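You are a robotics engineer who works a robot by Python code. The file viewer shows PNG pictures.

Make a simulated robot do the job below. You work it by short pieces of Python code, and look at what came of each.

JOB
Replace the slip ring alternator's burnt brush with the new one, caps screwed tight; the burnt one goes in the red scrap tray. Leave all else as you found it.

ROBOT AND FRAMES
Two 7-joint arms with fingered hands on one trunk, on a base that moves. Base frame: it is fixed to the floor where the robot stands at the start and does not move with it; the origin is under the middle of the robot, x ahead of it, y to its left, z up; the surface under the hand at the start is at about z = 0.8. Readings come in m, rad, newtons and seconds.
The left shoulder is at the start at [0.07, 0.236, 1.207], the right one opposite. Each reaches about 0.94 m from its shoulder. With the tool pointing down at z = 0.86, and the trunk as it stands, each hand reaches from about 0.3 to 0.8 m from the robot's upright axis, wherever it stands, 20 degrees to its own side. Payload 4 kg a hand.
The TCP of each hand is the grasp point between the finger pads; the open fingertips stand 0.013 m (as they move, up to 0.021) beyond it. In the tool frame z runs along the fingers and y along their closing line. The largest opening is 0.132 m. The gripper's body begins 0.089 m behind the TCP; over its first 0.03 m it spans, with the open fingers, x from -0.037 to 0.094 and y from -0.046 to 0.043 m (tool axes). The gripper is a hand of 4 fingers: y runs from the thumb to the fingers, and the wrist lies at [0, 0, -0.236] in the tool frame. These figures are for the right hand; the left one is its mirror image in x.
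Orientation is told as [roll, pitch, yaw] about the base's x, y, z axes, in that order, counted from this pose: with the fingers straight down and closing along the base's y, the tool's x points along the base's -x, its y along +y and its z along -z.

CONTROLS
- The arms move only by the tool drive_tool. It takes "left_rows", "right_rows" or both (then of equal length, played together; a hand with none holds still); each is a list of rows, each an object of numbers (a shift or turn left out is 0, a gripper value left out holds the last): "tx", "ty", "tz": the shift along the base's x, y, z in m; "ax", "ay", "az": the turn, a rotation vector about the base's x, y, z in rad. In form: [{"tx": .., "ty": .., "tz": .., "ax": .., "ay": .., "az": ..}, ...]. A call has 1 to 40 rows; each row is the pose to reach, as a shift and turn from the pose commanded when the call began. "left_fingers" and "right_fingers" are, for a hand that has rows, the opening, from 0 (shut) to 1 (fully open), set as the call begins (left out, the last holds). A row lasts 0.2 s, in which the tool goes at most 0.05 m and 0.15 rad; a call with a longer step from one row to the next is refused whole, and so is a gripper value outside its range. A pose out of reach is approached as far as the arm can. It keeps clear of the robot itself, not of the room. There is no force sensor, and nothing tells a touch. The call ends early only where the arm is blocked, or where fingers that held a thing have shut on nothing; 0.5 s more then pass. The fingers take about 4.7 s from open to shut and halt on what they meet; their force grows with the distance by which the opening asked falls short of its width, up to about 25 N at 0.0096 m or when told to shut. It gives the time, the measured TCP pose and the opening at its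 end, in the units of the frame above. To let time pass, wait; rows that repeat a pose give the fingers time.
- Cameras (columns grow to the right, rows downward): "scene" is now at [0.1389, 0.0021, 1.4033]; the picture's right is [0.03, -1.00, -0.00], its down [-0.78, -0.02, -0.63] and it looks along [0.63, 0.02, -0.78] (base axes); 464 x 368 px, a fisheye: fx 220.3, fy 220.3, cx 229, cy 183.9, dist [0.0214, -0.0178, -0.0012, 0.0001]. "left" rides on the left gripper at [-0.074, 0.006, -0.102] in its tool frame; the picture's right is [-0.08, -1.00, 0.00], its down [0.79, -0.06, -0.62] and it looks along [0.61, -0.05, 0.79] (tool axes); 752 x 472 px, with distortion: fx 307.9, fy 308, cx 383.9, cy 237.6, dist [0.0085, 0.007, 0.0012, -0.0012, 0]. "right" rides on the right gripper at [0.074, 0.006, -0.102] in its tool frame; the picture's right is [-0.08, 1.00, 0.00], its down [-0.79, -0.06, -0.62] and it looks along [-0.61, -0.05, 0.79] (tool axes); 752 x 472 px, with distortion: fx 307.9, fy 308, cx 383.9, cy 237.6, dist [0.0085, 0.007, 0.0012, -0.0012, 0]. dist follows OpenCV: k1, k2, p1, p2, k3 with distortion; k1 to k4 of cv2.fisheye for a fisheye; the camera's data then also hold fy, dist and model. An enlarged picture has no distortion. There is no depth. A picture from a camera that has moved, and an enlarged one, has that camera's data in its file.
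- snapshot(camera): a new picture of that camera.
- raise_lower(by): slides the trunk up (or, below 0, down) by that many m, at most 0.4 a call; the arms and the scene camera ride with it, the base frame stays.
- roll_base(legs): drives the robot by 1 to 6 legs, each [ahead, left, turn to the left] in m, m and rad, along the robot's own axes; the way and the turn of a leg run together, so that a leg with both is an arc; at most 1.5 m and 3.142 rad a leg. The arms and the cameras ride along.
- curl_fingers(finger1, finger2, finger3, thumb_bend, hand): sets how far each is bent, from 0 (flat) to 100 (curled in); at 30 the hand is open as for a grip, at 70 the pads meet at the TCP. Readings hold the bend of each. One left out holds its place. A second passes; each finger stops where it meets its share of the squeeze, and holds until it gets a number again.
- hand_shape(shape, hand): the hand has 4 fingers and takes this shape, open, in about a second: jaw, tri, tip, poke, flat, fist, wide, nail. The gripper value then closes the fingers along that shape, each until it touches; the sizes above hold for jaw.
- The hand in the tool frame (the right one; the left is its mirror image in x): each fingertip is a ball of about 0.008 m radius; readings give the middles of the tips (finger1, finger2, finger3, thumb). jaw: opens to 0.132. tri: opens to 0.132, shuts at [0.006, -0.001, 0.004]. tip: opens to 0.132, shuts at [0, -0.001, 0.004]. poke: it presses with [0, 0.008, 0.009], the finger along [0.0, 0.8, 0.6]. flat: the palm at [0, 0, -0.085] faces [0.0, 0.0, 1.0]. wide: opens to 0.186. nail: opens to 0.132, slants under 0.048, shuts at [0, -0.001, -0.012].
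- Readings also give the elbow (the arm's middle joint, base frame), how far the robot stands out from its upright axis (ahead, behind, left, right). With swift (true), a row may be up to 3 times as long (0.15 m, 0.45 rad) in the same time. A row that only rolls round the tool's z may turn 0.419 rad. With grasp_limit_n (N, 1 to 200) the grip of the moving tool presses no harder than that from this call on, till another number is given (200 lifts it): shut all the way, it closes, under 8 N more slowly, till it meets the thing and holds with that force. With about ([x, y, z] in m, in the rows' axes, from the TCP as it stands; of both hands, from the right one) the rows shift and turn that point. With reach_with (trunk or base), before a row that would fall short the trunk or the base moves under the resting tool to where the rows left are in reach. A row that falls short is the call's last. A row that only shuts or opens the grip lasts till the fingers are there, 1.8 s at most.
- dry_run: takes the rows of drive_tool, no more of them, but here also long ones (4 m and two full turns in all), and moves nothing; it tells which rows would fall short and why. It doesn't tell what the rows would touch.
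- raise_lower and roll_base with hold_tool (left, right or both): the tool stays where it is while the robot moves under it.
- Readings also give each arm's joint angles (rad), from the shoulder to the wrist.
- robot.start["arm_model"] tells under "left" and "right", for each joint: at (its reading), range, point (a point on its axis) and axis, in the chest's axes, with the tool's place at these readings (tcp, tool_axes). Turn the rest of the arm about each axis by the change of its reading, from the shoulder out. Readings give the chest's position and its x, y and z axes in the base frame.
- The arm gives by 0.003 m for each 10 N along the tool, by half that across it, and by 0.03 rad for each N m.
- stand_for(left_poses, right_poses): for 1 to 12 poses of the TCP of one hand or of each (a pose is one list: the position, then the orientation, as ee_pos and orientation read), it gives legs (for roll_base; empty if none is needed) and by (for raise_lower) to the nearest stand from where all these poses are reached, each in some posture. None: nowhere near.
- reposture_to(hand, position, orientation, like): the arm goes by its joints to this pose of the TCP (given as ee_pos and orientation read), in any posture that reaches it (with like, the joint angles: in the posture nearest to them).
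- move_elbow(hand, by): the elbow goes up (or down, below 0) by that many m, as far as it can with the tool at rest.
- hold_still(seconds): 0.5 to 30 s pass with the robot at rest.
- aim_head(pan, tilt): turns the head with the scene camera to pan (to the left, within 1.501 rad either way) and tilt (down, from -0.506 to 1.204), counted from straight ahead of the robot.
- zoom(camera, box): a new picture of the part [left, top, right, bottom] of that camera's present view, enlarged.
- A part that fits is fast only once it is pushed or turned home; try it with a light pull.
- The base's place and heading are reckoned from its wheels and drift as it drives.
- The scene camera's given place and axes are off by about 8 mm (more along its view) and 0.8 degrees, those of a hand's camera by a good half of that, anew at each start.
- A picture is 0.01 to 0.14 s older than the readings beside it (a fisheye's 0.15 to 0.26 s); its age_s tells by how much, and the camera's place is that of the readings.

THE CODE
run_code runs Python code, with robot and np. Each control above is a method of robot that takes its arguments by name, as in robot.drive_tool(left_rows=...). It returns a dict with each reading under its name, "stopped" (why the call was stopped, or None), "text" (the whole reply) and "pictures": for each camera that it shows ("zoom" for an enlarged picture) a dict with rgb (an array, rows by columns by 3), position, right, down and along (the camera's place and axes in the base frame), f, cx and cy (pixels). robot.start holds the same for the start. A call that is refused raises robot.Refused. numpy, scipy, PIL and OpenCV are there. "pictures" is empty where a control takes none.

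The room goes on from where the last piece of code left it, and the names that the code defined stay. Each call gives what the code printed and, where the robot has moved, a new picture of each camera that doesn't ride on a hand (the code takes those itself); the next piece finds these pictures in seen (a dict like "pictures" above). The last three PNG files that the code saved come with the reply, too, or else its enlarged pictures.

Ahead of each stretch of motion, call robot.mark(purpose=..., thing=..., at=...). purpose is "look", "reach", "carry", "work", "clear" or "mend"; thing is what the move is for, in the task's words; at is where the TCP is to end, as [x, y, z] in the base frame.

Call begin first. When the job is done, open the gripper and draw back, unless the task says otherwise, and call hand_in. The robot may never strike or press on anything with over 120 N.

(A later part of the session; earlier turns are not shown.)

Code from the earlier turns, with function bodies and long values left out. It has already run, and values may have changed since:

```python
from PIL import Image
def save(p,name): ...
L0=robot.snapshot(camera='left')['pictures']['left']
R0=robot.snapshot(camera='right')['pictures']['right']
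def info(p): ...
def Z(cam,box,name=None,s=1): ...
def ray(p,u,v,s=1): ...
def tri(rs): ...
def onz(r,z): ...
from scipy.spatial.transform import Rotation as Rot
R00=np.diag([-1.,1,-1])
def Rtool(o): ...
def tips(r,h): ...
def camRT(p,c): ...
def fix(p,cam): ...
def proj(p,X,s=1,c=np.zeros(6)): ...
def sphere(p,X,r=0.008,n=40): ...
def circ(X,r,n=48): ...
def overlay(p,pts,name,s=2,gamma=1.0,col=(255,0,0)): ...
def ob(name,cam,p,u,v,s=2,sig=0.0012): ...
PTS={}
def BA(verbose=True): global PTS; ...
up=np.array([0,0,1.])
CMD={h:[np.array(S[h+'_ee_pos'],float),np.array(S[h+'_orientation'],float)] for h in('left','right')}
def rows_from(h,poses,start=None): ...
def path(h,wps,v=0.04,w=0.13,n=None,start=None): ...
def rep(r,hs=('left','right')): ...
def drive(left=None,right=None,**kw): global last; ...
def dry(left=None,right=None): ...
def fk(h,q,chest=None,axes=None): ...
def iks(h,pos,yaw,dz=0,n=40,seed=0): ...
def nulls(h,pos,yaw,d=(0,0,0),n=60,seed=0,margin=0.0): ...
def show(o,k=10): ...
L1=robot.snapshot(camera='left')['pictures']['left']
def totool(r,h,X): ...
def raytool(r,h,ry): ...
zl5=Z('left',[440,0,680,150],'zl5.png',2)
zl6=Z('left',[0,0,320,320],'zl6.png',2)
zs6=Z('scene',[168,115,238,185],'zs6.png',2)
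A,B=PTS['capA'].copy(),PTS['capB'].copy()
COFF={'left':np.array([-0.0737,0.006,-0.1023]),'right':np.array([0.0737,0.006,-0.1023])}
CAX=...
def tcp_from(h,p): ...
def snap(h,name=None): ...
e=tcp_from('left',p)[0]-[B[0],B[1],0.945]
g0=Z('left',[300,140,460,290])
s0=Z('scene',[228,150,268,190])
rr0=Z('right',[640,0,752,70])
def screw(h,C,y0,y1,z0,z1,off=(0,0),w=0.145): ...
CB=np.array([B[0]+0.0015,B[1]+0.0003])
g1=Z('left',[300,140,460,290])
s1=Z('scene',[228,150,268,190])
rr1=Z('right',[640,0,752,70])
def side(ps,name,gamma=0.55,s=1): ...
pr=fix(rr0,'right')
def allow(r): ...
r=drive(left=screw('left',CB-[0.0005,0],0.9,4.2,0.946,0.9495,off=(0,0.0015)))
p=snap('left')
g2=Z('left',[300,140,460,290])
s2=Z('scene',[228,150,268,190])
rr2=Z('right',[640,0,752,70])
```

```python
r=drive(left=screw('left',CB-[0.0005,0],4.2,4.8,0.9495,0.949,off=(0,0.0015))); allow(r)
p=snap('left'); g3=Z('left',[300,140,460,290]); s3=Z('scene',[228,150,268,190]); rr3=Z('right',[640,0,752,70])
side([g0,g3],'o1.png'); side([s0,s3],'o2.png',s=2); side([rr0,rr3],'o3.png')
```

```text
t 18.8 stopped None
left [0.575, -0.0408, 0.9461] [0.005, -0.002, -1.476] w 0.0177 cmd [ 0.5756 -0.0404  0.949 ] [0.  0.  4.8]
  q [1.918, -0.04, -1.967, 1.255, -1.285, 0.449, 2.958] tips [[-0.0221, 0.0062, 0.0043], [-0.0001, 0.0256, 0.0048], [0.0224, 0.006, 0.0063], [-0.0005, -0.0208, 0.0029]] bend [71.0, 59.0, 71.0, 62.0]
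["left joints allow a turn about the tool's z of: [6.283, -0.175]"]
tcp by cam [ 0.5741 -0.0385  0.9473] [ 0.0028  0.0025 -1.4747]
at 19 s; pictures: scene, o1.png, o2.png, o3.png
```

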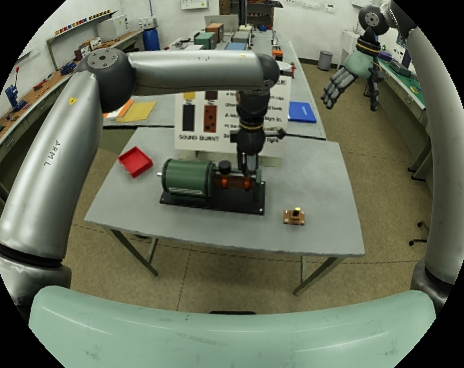

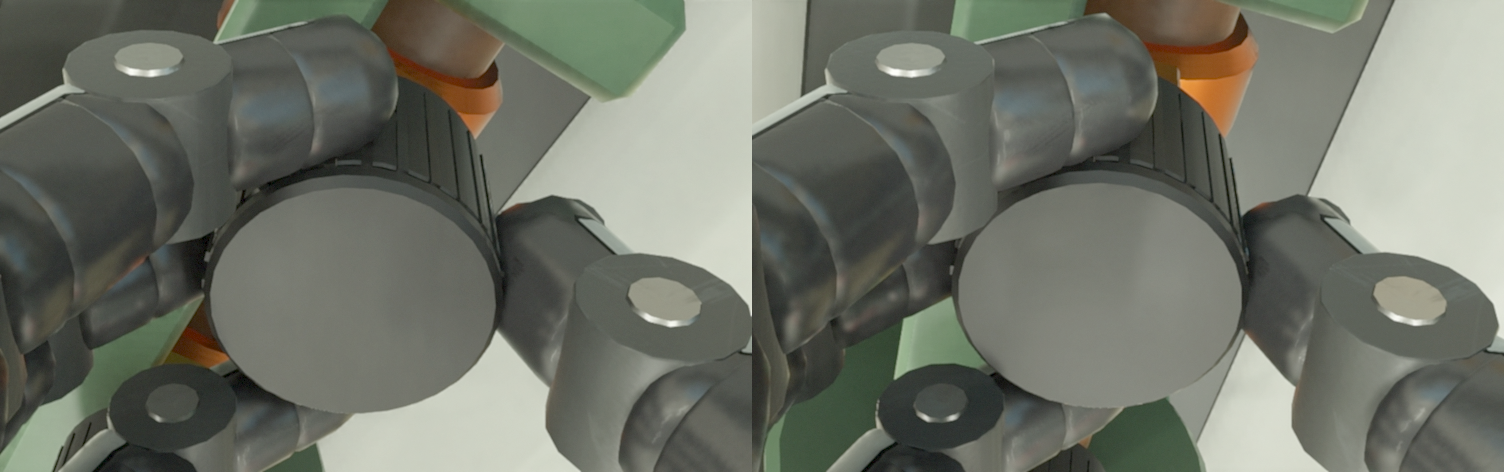

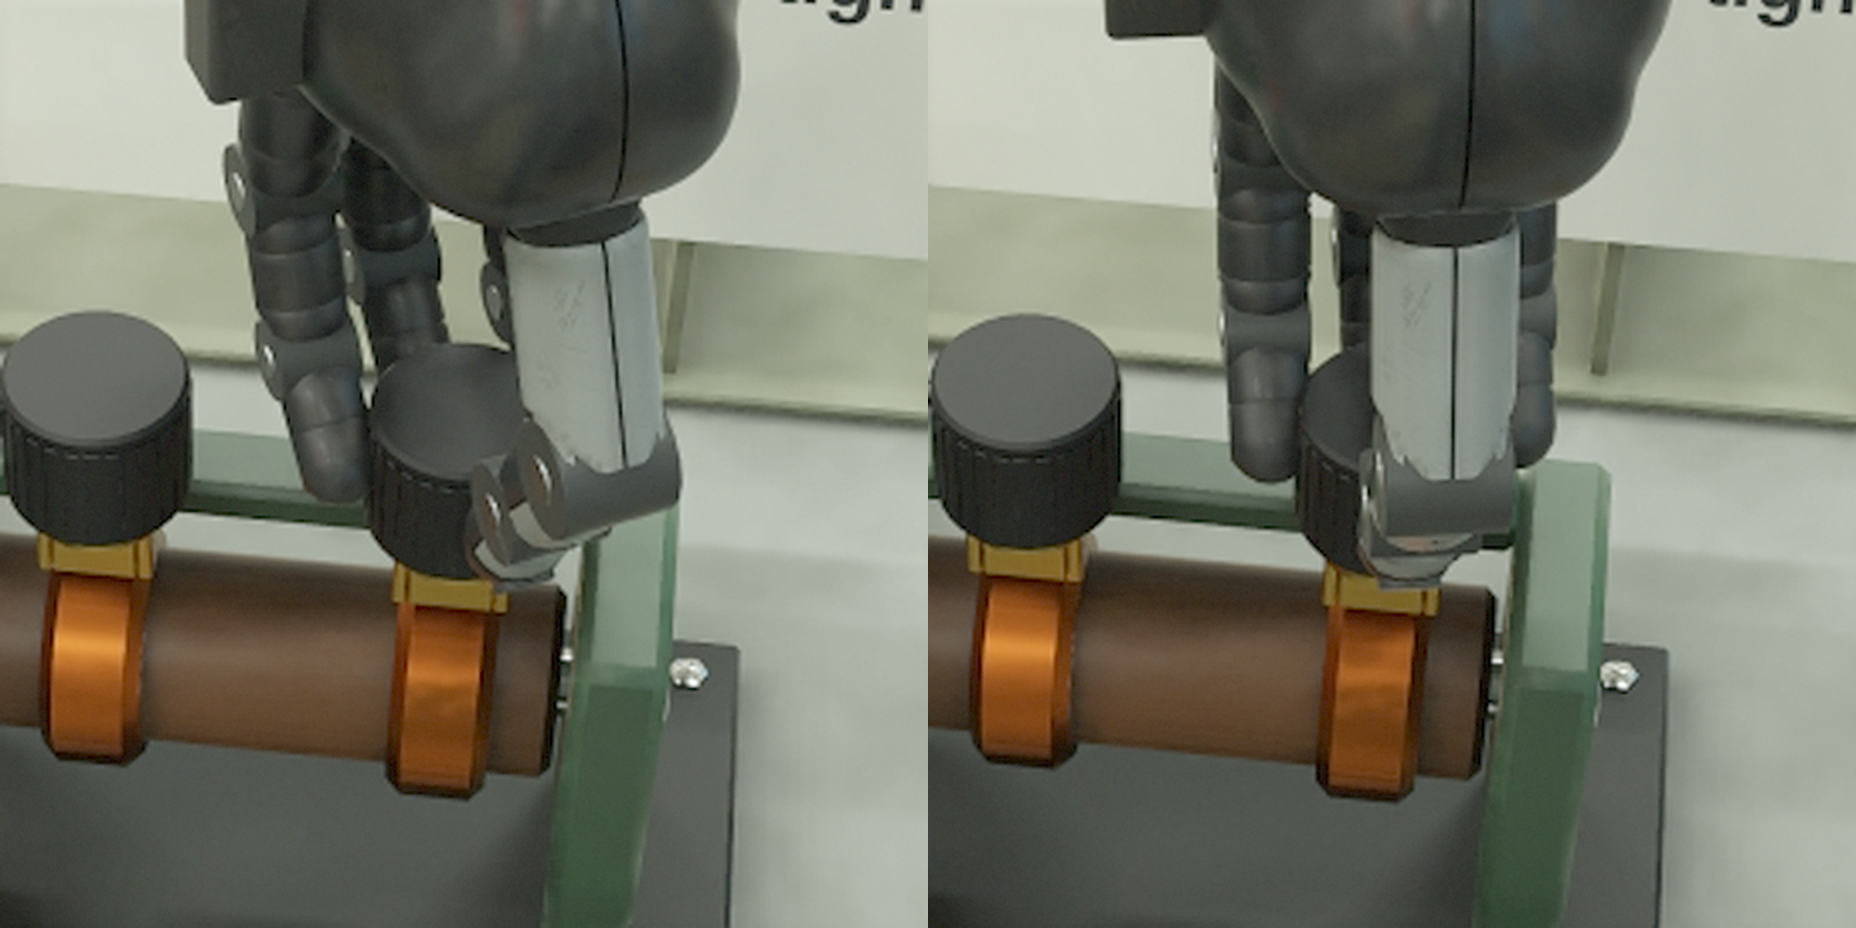

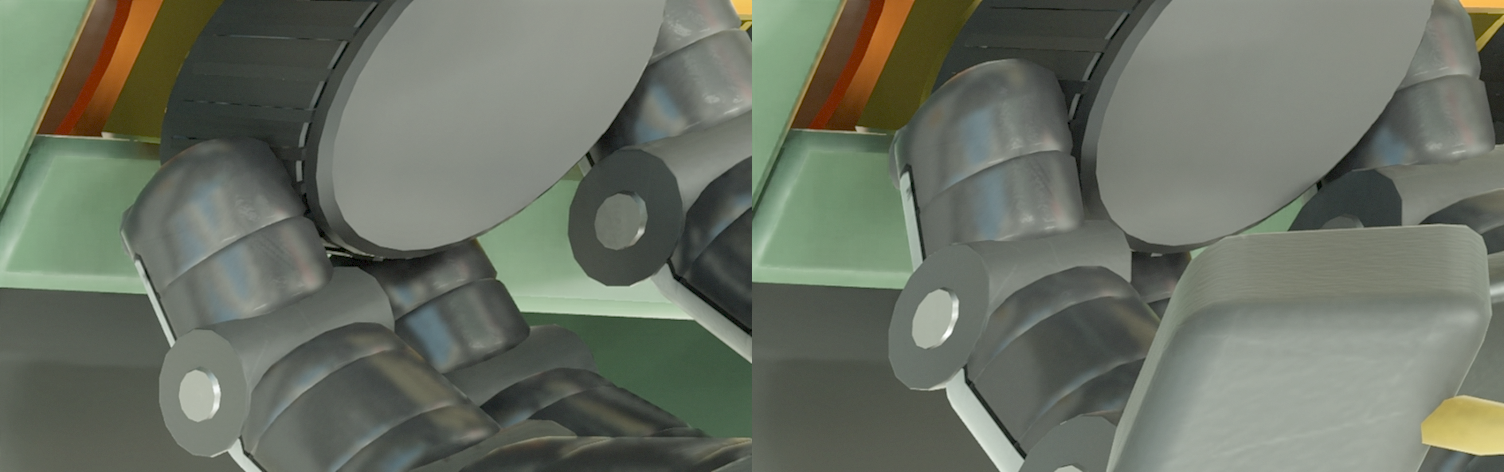

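```python
L5=p; seatB=np.r_[tuple(CMD['left'])]
c=seatB.copy(); P=[c+[0,0,dz,0,0,0] for dz in(0.002,0.004)]
r=drive(left=P)
p=snap('left'); g4=Z('left',[300,140,460,290]); rr4=Z('right',[640,0,752,70])
side([g3,g4],'o1.png'); side([rr3,rr4],'o3.png')
```

```text
t 19.5 stopped None
left [0.5749, -0.0408, 0.9465] [0.002, -0.002, -1.479] w 0.0179 cmd [ 0.5756 -0.0404  0.953 ] [0.  0.  4.8]
  q [1.918, -0.04, -1.963, 1.257, -1.285, 0.449, 2.957] tips [[-0.0221, 0.0062, 0.0043], [0.0, 0.0271, 0.0057], [0.0222, 0.006, 0.0044], [-0.0005, -0.0208, 0.0029]] bend [71.0, 59.0, 71.0, 62.0]
tcp by cam [ 0.5741 -0.0385  0.9476] [ 0.0011  0.0017 -1.4765]
at 20 s; pictures: scene, o1.png, o3.png
```

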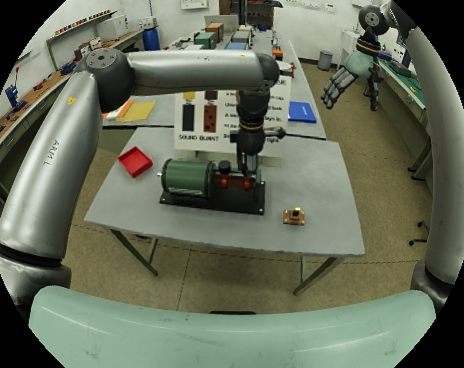

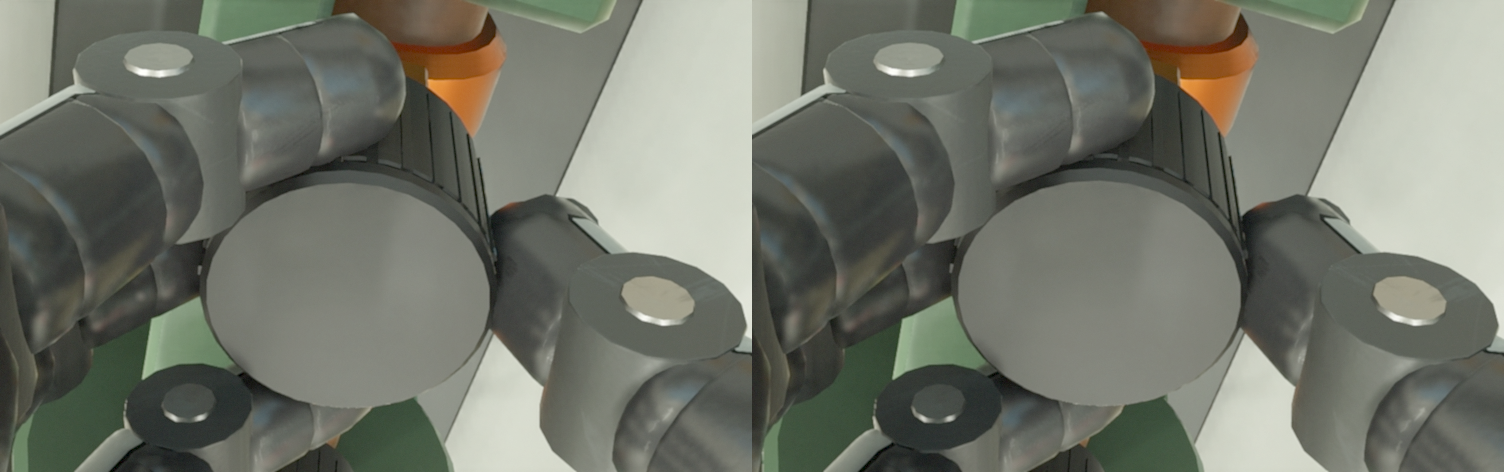

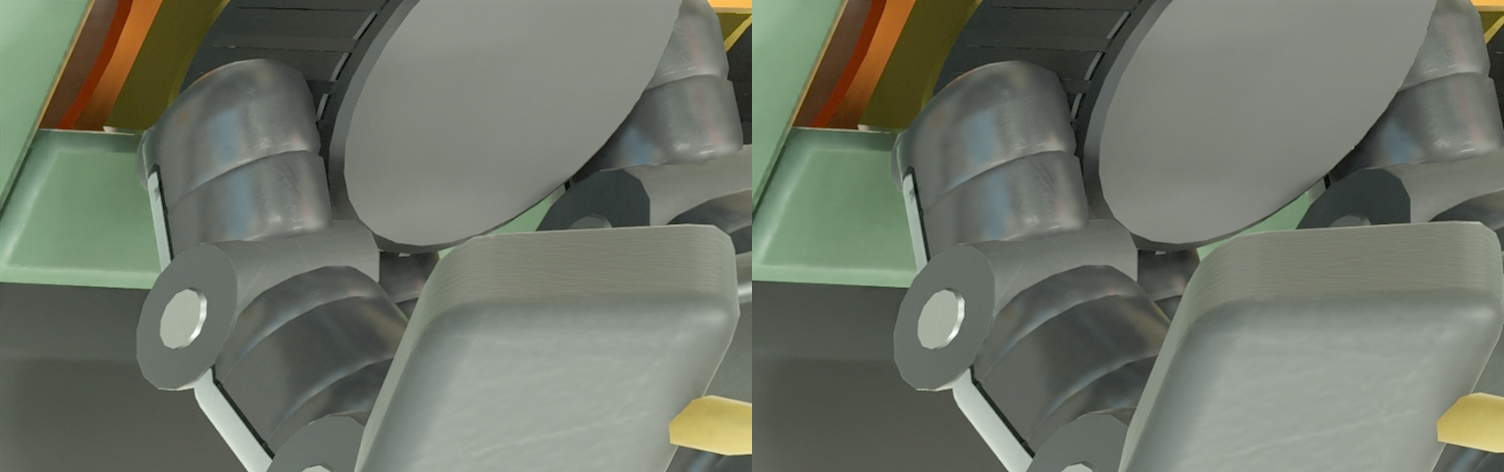

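```python
CB=np.array([0.577,-0.0398]); OFF=(0,0.0022)
def cur(h): return np.r_[tuple(CMD[h])]
def roll(h,y1,w=0.38):
    c=cur(h); P=screw(h,c[:2],c[5],y1,c[2],c[2],w=w); return P
robot.mark(purpose='reach',thing='right brush cap',at=[0.579,-0.0408,0.947])
r=drive(left=[[CB[0],CB[1],0.950,0,0,4.8]]*3+[[CB[0],CB[1],0.955,0,0,4.8],[CB[0],CB[1],0.960,0,0,4.7]],left_fingers=0.37)
assert r['left_gripper_width']>0.044
r=drive(left=roll('left',1.3))
T=screw('left',CB,1.1,1.1,0.947,0.947,off=OFF)[-1]
r=drive(left=path('left',[T],v=0.01))
r=drive(left=[T],left_fingers=0.0)
g5=Z('left',[300,140,460,290]); rr5=Z('right',[640,0,752,70])
robot.mark(purpose='work',thing='right brush cap',at=[0.577,-0.04,0.95])
r=drive(left=screw('left',CB,1.1,3.1,0.948,0.951,off=OFF)); allow(r)
p=snap('left'); g6=Z('left',[300,140,460,290]); rr6=Z('right',[640,0,752,70])
side([g5,g6],'o1.png'); side([rr5,rr6],'o3.png')
```

```text
t 21.7 stopped None
left [0.5747, -0.04, 0.9611] [0.001, -0.007, -1.584] w 0.0507 cmd [ 0.577  -0.0398  0.96  ] [0.  0.  4.7]
  q [1.944, -0.042, -1.97, 1.248, -1.286, 0.48, 2.843] tips [[-0.0233, 0.0335, 0.0046], [-0.0001, 0.0345, 0.0041], [0.0237, 0.0325, 0.0049], [-0.0007, -0.0354, 0.0028]] bend [55.0, 54.0, 55.0, 54.0]
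t 24.2 stopped None
left [0.5752, -0.0403, 0.9613] [0.007, -0.008, 1.3] w 0.0503 cmd [ 0.577  -0.0398  0.96  ] [0.  0.  1.3]
  q [2.108, -0.124, -2.25, 1.321, -0.967, 0.691, -0.372] tips [[-0.023, 0.0318, 0.0053], [-0.0001, 0.0329, 0.0054], [0.0237, 0.0325, 0.0049], [-0.0007, -0.0354, 0.0028]] bend [55.0, 55.0, 55.0, 54.0]
t 25.2 stopped None
left [0.5777, -0.04, 0.9481] [0.003, -0.007, 1.102] w 0.0503 cmd [ 0.579  -0.0408  0.947 ] [0.  0.  1.1]
  q [2.075, -0.12, -2.243, 1.314, -0.972, 0.656, -0.576] tips [[-0.023, 0.0318, 0.0053], [-0.0001, 0.0329, 0.0054], [0.0237, 0.0325, 0.0049], [-0.0007, -0.0354, 0.0028]] bend [55.0, 55.0, 55.0, 54.0]
t 27.9 stopped None
left [0.5779, -0.0403, 0.948] [0.003, -0.007, 1.103] w 0.0206 cmd [ 0.579  -0.0408  0.947 ] [0.  0.  1.1]
  q [2.075, -0.12, -2.244, 1.314, -0.972, 0.658, -0.574] tips [[-0.0223, 0.0076, 0.0057], [-0.0003, 0.0234, 0.0049], [0.023, 0.0033, 0.0044], [0.0, -0.0248, 0.0023]] bend [70.0, 60.0, 72.0, 60.0]
t 31.3 stopped None
left [0.5783, -0.0381, 0.9497] [0.003, -0.006, 3.101] w 0.0186 cmd [ 0.5771 -0.0376  0.951 ] [0.  0.  3.1]
  q [1.955, -0.049, -2.028, 1.26, -1.227, 0.51, 1.269] tips [[-0.023, 0.0041, 0.0053], [-0.0002, 0.0257, 0.005], [0.0228, 0.0055, 0.005], [0.0001, -0.0219, 0.0032]] bend [71.0, 60.0, 71.0, 61.0]
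["left joints allow a turn about the tool's z of: [4.712, -1.745]"]
tcp by cam [ 0.5763 -0.0366  0.9471] [ 0.0034 -0.0046  3.1018]
at 31 s; pictures: scene, o1.png, o3.png
```

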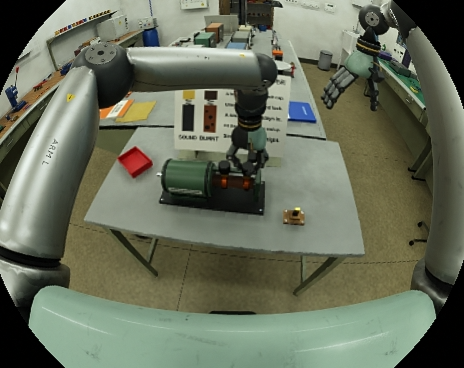

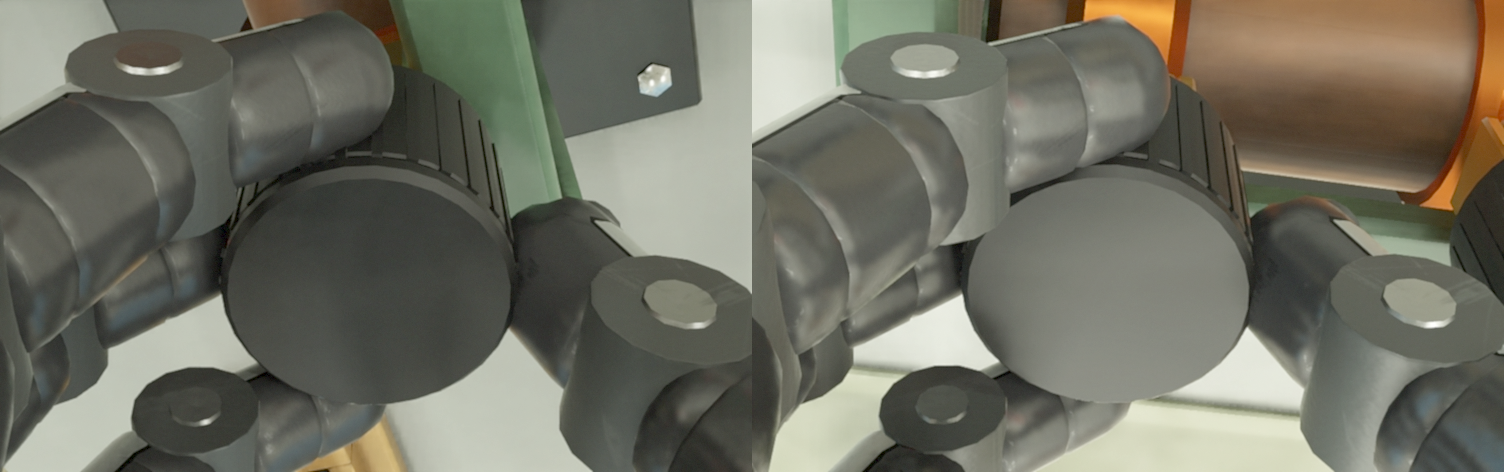

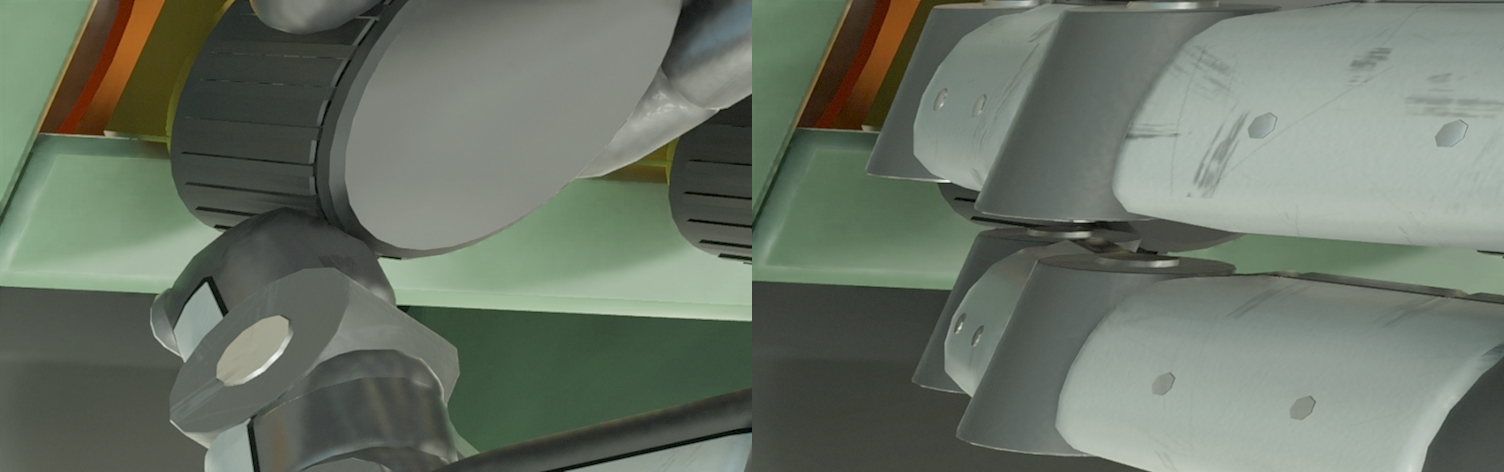

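```python
L6=p
r=drive(left=screw('left',CB,3.1,4.75,0.951,0.953,off=OFF)); allow(r)
p=snap('left'); g7=Z('left',[300,140,460,290]); rr7=Z('right',[640,0,752,70])
side([g6,g7],'o1.png'); side([rr3,rr7],'o3.png')
```

```text
t 34.3 stopped None
left [0.5748, -0.0401, 0.9499] [0.001, -0.001, -1.524] w 0.0189 cmd [ 0.5748 -0.0399  0.953 ] [0.   0.   4.75]
  q [1.909, -0.035, -1.939, 1.246, -1.314, 0.435, 2.892] tips [[-0.0228, 0.0057, 0.0052], [-0.0002, 0.0255, 0.0049], [0.0228, 0.0055, 0.005], [0.0001, -0.0219, 0.0032]] bend [71.0, 59.0, 71.0, 61.0]
["left joints allow a turn about the tool's z of: [6.283, -0.175]"]
tcp by cam [ 0.573  -0.0381  0.9496] [-0.0007  0.0019 -1.5257]
at 34 s; pictures: scene, o1.png, o3.png
```

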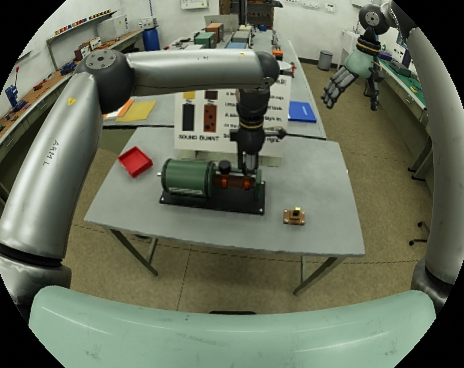

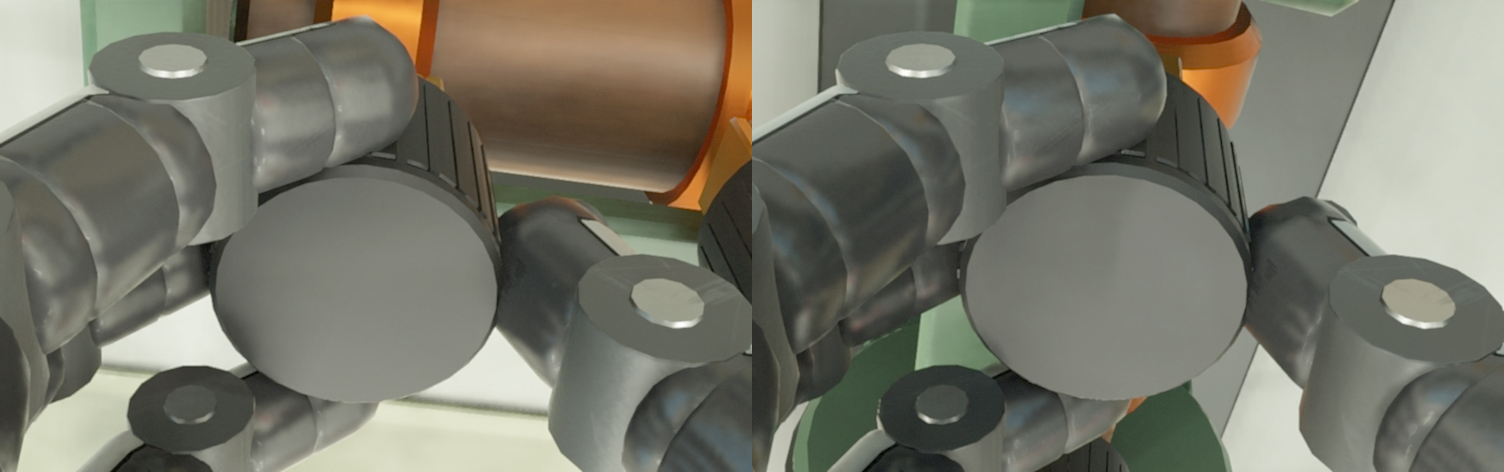

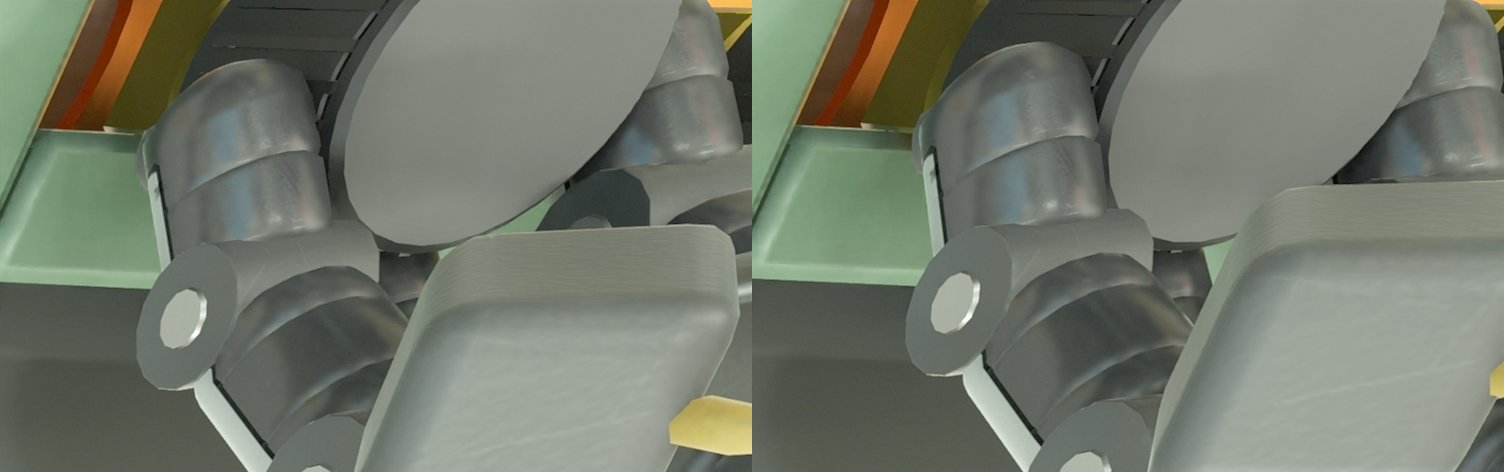

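```python
L7=p; seatB=cur('left')
r=drive(left=[seatB+[0,0,dz,0,0,0] for dz in(0.002,0.004)])
p=snap('left'); g8=Z('left',[300,140,460,290]); rr8=Z('right',[640,0,752,70])
side([g7,g8],'o1.png'); side([rr7,rr8],'o3.png')
```

```text
t 35.1 stopped None
left [0.5747, -0.0402, 0.9504] [0.001, 0.001, -1.524] w 0.019 cmd [ 0.5748 -0.0399  0.957 ] [0.   0.   4.75]
  q [1.911, -0.037, -1.939, 1.244, -1.318, 0.436, 2.892] tips [[-0.0228, 0.0057, 0.0052], [-0.0002, 0.0255, 0.0049], [0.0228, 0.0056, 0.0049], [0.0001, -0.0219, 0.0032]] bend [71.0, 59.0, 71.0, 61.0]
tcp by cam [ 0.5729 -0.0382  0.9502] [-0.0018  0.0039 -1.5256]
at 35 s; pictures: scene, o1.png, o3.png
```

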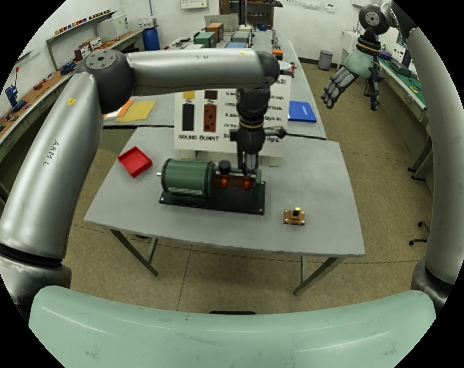

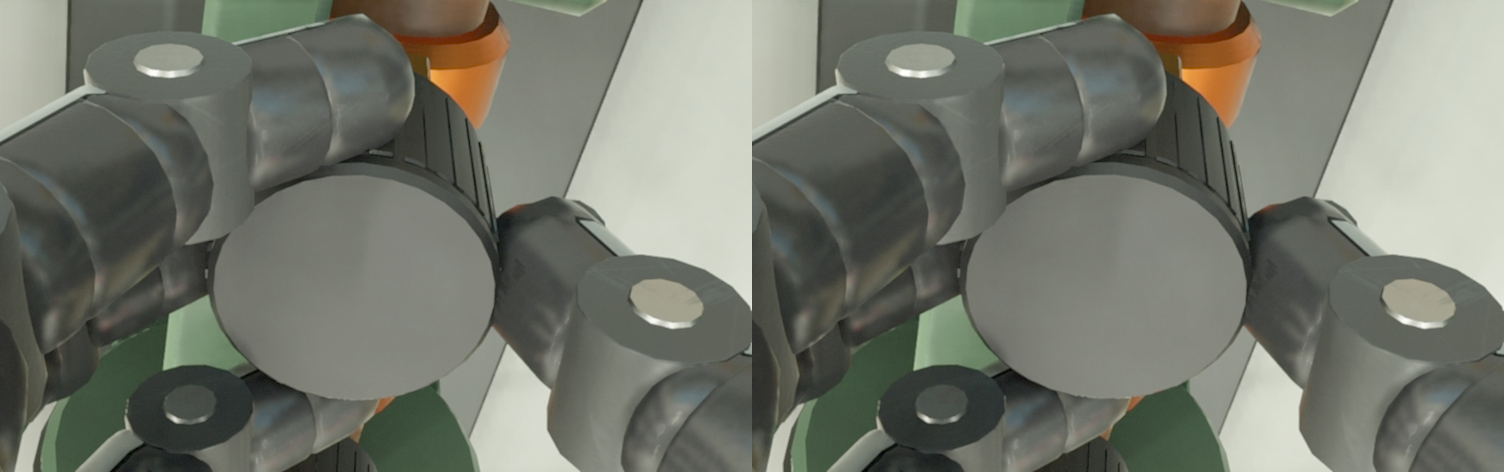

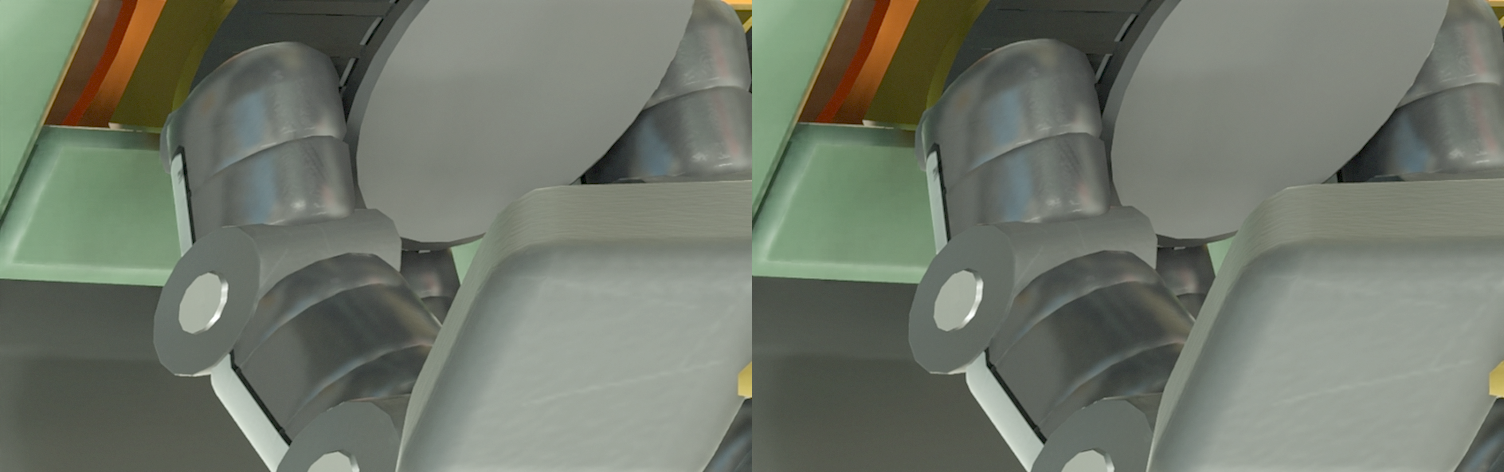

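```python
def regrip(C,zg,y1,thing,znow):
    y0=cur('left')[5]; sg=np.sign(y1-y0)
    T=screw('left',C,y1,y1,zg,zg,off=OFF)[-1]
    robot.mark(purpose='reach',thing=thing,at=[float(x) for x in T[:3]])
    r=drive(left=[[C[0],C[1],znow,0,0,y0]]*3+[[C[0],C[1],znow+0.005,0,0,y0],[C[0],C[1],0.960,0,0,y0+0.1*sg]],left_fingers=0.37)
    assert r['left_gripper_width']>0.044 and not r['stopped']
    r=drive(left=roll('left',y1-0.2*sg)); assert not r['stopped']
    r=drive(left=path('left',[T],v=0.01)); assert not r['stopped']
    return drive(left=[T],left_fingers=0.0)
r=regrip(CB,0.947,-1.2,'right brush cap',0.951)
g9=Z('left',[300,140,460,290]); rr9=Z('right',[640,0,752,70]); snap('left')
robot.mark(purpose='work',thing='right brush cap',at=[0.577,-0.04,0.953])
r=drive(left=screw('left',CB,-1.2,2.0,0.949,0.953,off=OFF)); allow(r)
p=snap('left'); g10=Z('left',[300,140,460,290]); rr10=Z('right',[640,0,752,70])
side([g9,g10],'o1.png'); side([rr9,rr10],'o3.png')
```

```text
t 36.6 stopped None
left [0.5745, -0.0392, 0.9603] [0.001, -0.005, -1.637] w 0.0549 cmd [ 0.577  -0.0398  0.96  ] [0.   0.   4.65]
  q [1.93, -0.037, -1.944, 1.239, -1.312, 0.461, 2.777] tips [[-0.0237, 0.0356, 0.0046], [0.0005, 0.0394, 0.0048], [0.0226, 0.034, 0.0051], [0.0001, -0.037, 0.0041]] bend [54.0, 51.0, 54.0, 54.0]
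t 40.3 stopped None
left [0.5745, -0.0403, 0.9608] [0.002, 0.003, -1.006] w 0.049 cmd [ 0.577  -0.0398  0.96  ] [ 0.  0. -1.]
  q [2.159, -0.141, -2.33, 1.367, -0.829, 0.724, -2.587] tips [[-0.0225, 0.0328, 0.0053], [-0.0001, 0.0329, 0.0061], [0.0226, 0.033, 0.0045], [-0.0002, -0.0353, 0.0038]] bend [55.0, 55.0, 55.0, 55.0]
t 41.5 stopped None
left [0.5738, -0.0411, 0.9471] [0.002, -0.001, -1.196] w 0.049 cmd [ 0.5749 -0.0406  0.947 ] [ 0.   0.  -1.2]
  q [2.159, -0.154, -2.368, 1.386, -0.761, 0.714, -2.737] tips [[-0.0225, 0.0328, 0.0053], [-0.0001, 0.0329, 0.0061], [0.0226, 0.033, 0.0045], [-0.0002, -0.0353, 0.0038]] bend [55.0, 55.0, 55.0, 55.0]
t 44.9 stopped None
left [0.5734, -0.0412, 0.9467] [0.002, -0.001, -1.194] w 0.0207 cmd [ 0.5749 -0.0406  0.947 ] [ 0.   0.  -1.2]
  q [2.157, -0.154, -2.368, 1.384, -0.761, 0.714, -2.735] tips [[-0.0223, 0.0121, 0.004], [0.0003, 0.0285, 0.006], [0.0228, 0.0058, 0.0056], [0.0001, -0.0203, 0.0027]] bend [68.0, 58.0, 71.0, 63.0]
tcp by cam [ 0.5738 -0.0401  0.9465] [ 0.0016 -0.002  -1.1949]
t 50.2 stopped None
left [0.5821, -0.0386, 0.9489] [0.0, -0.008, 2.003] w 0.0194 cmd [ 0.579  -0.0389  0.953 ] [0. 0. 2.]
  q [1.965, -0.066, -2.049, 1.243, -1.218, 0.527, 0.168] tips [[-0.0227, 0.0109, 0.0047], [0.0003, 0.0285, 0.006], [0.0226, 0.0029, 0.0027], [0.0001, -0.0203, 0.0027]] bend [69.0, 58.0, 72.0, 63.0]
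["left joints allow a turn about the tool's z of: [3.491, -2.967]"]
tcp by cam [ 0.5812 -0.0374  0.95  ] [ 0.0005 -0.0038  2.0006]
at 50 s; pictures: scene, o1.png, o3.png
```

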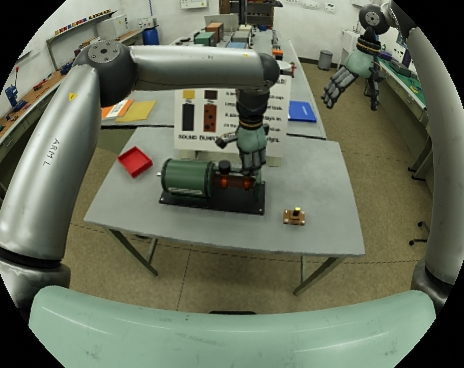

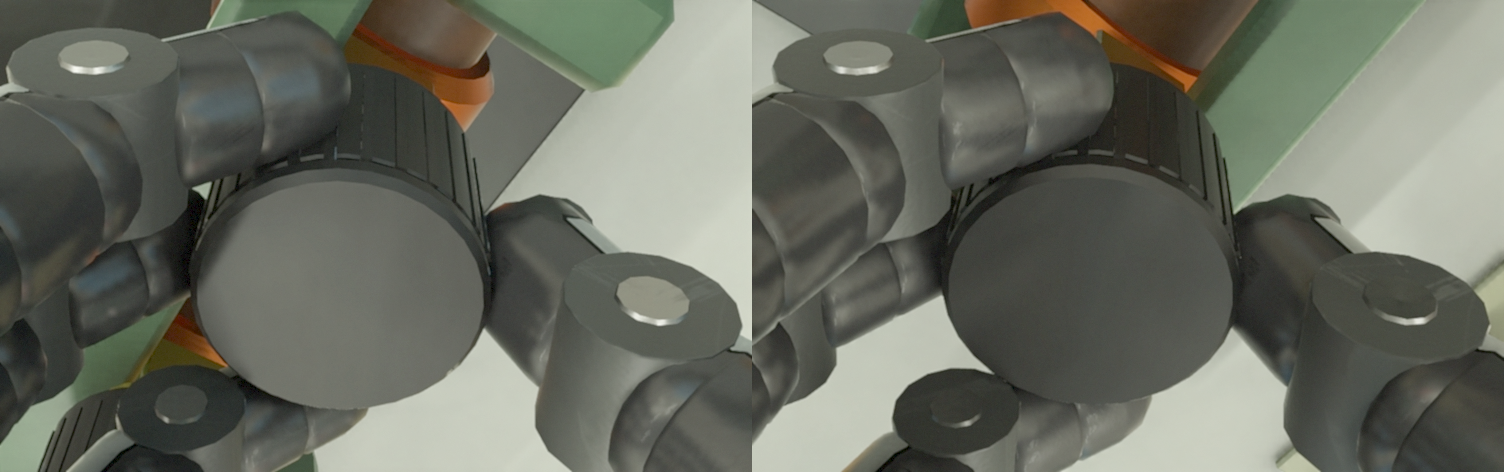

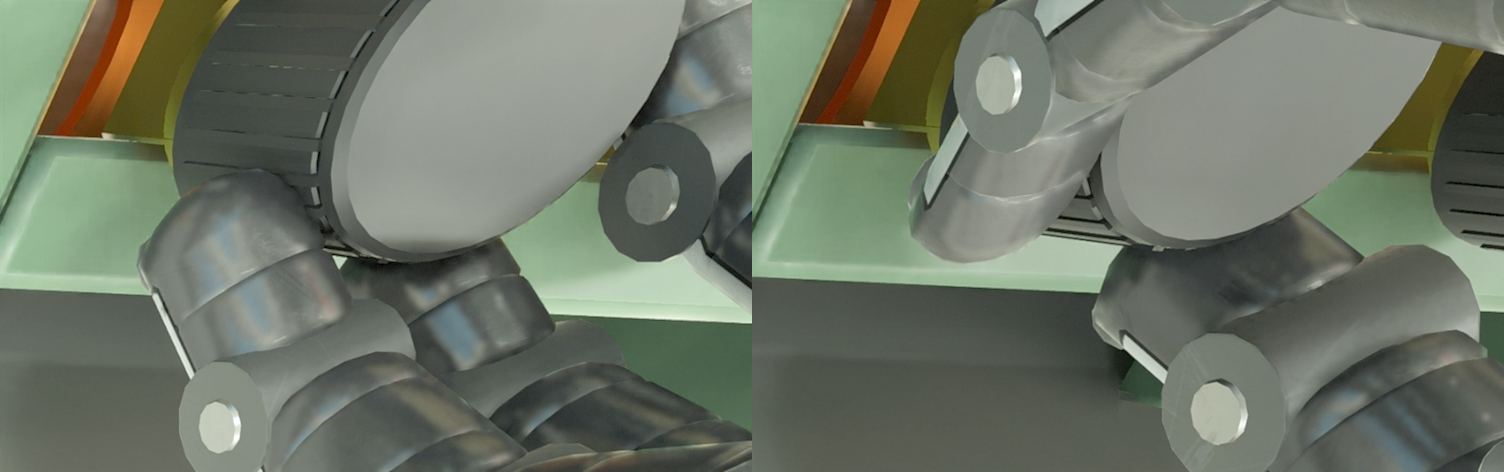

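```python
r=drive(left=screw('left',CB+[0.0007,0],2.0,4.9,0.953,0.954,off=(0,0.004),w=0.14)); allow(r)
p=snap('left'); g11=Z('left',[300,140,460,290]); rr11=Z('right',[640,0,752,70]); s11=Z('scene',[228,150,268,190])
side([g10,g11],'o1.png'); side([rr9,rr11],'o3.png'); side([s0,s11],'o2.png',s=2)
```

```text
t 55.1 stopped None
left [0.5721, -0.04, 0.9504] [-0.004, -0.004, -1.385] w 0.0187 cmd [ 0.5738 -0.0405  0.954 ] [0.  0.  4.9]
  q [1.895, -0.03, -1.918, 1.244, -1.332, 0.419, 3.026] tips [[-0.0242, 0.0112, 0.0041], [0.0, 0.0283, 0.0063], [0.0233, 0.0004, 0.0022], [-0.0002, -0.0189, 0.0026]] bend [69.0, 58.0, 73.0, 63.0]
["left joints allow a turn about the tool's z of: [6.283, 0.0]"]
tcp by cam [ 0.5724 -0.0389  0.9501] [-0.0034 -0.0009 -1.3842]
at 55 s; pictures: scene, o1.png, o3.png, o2.png
```

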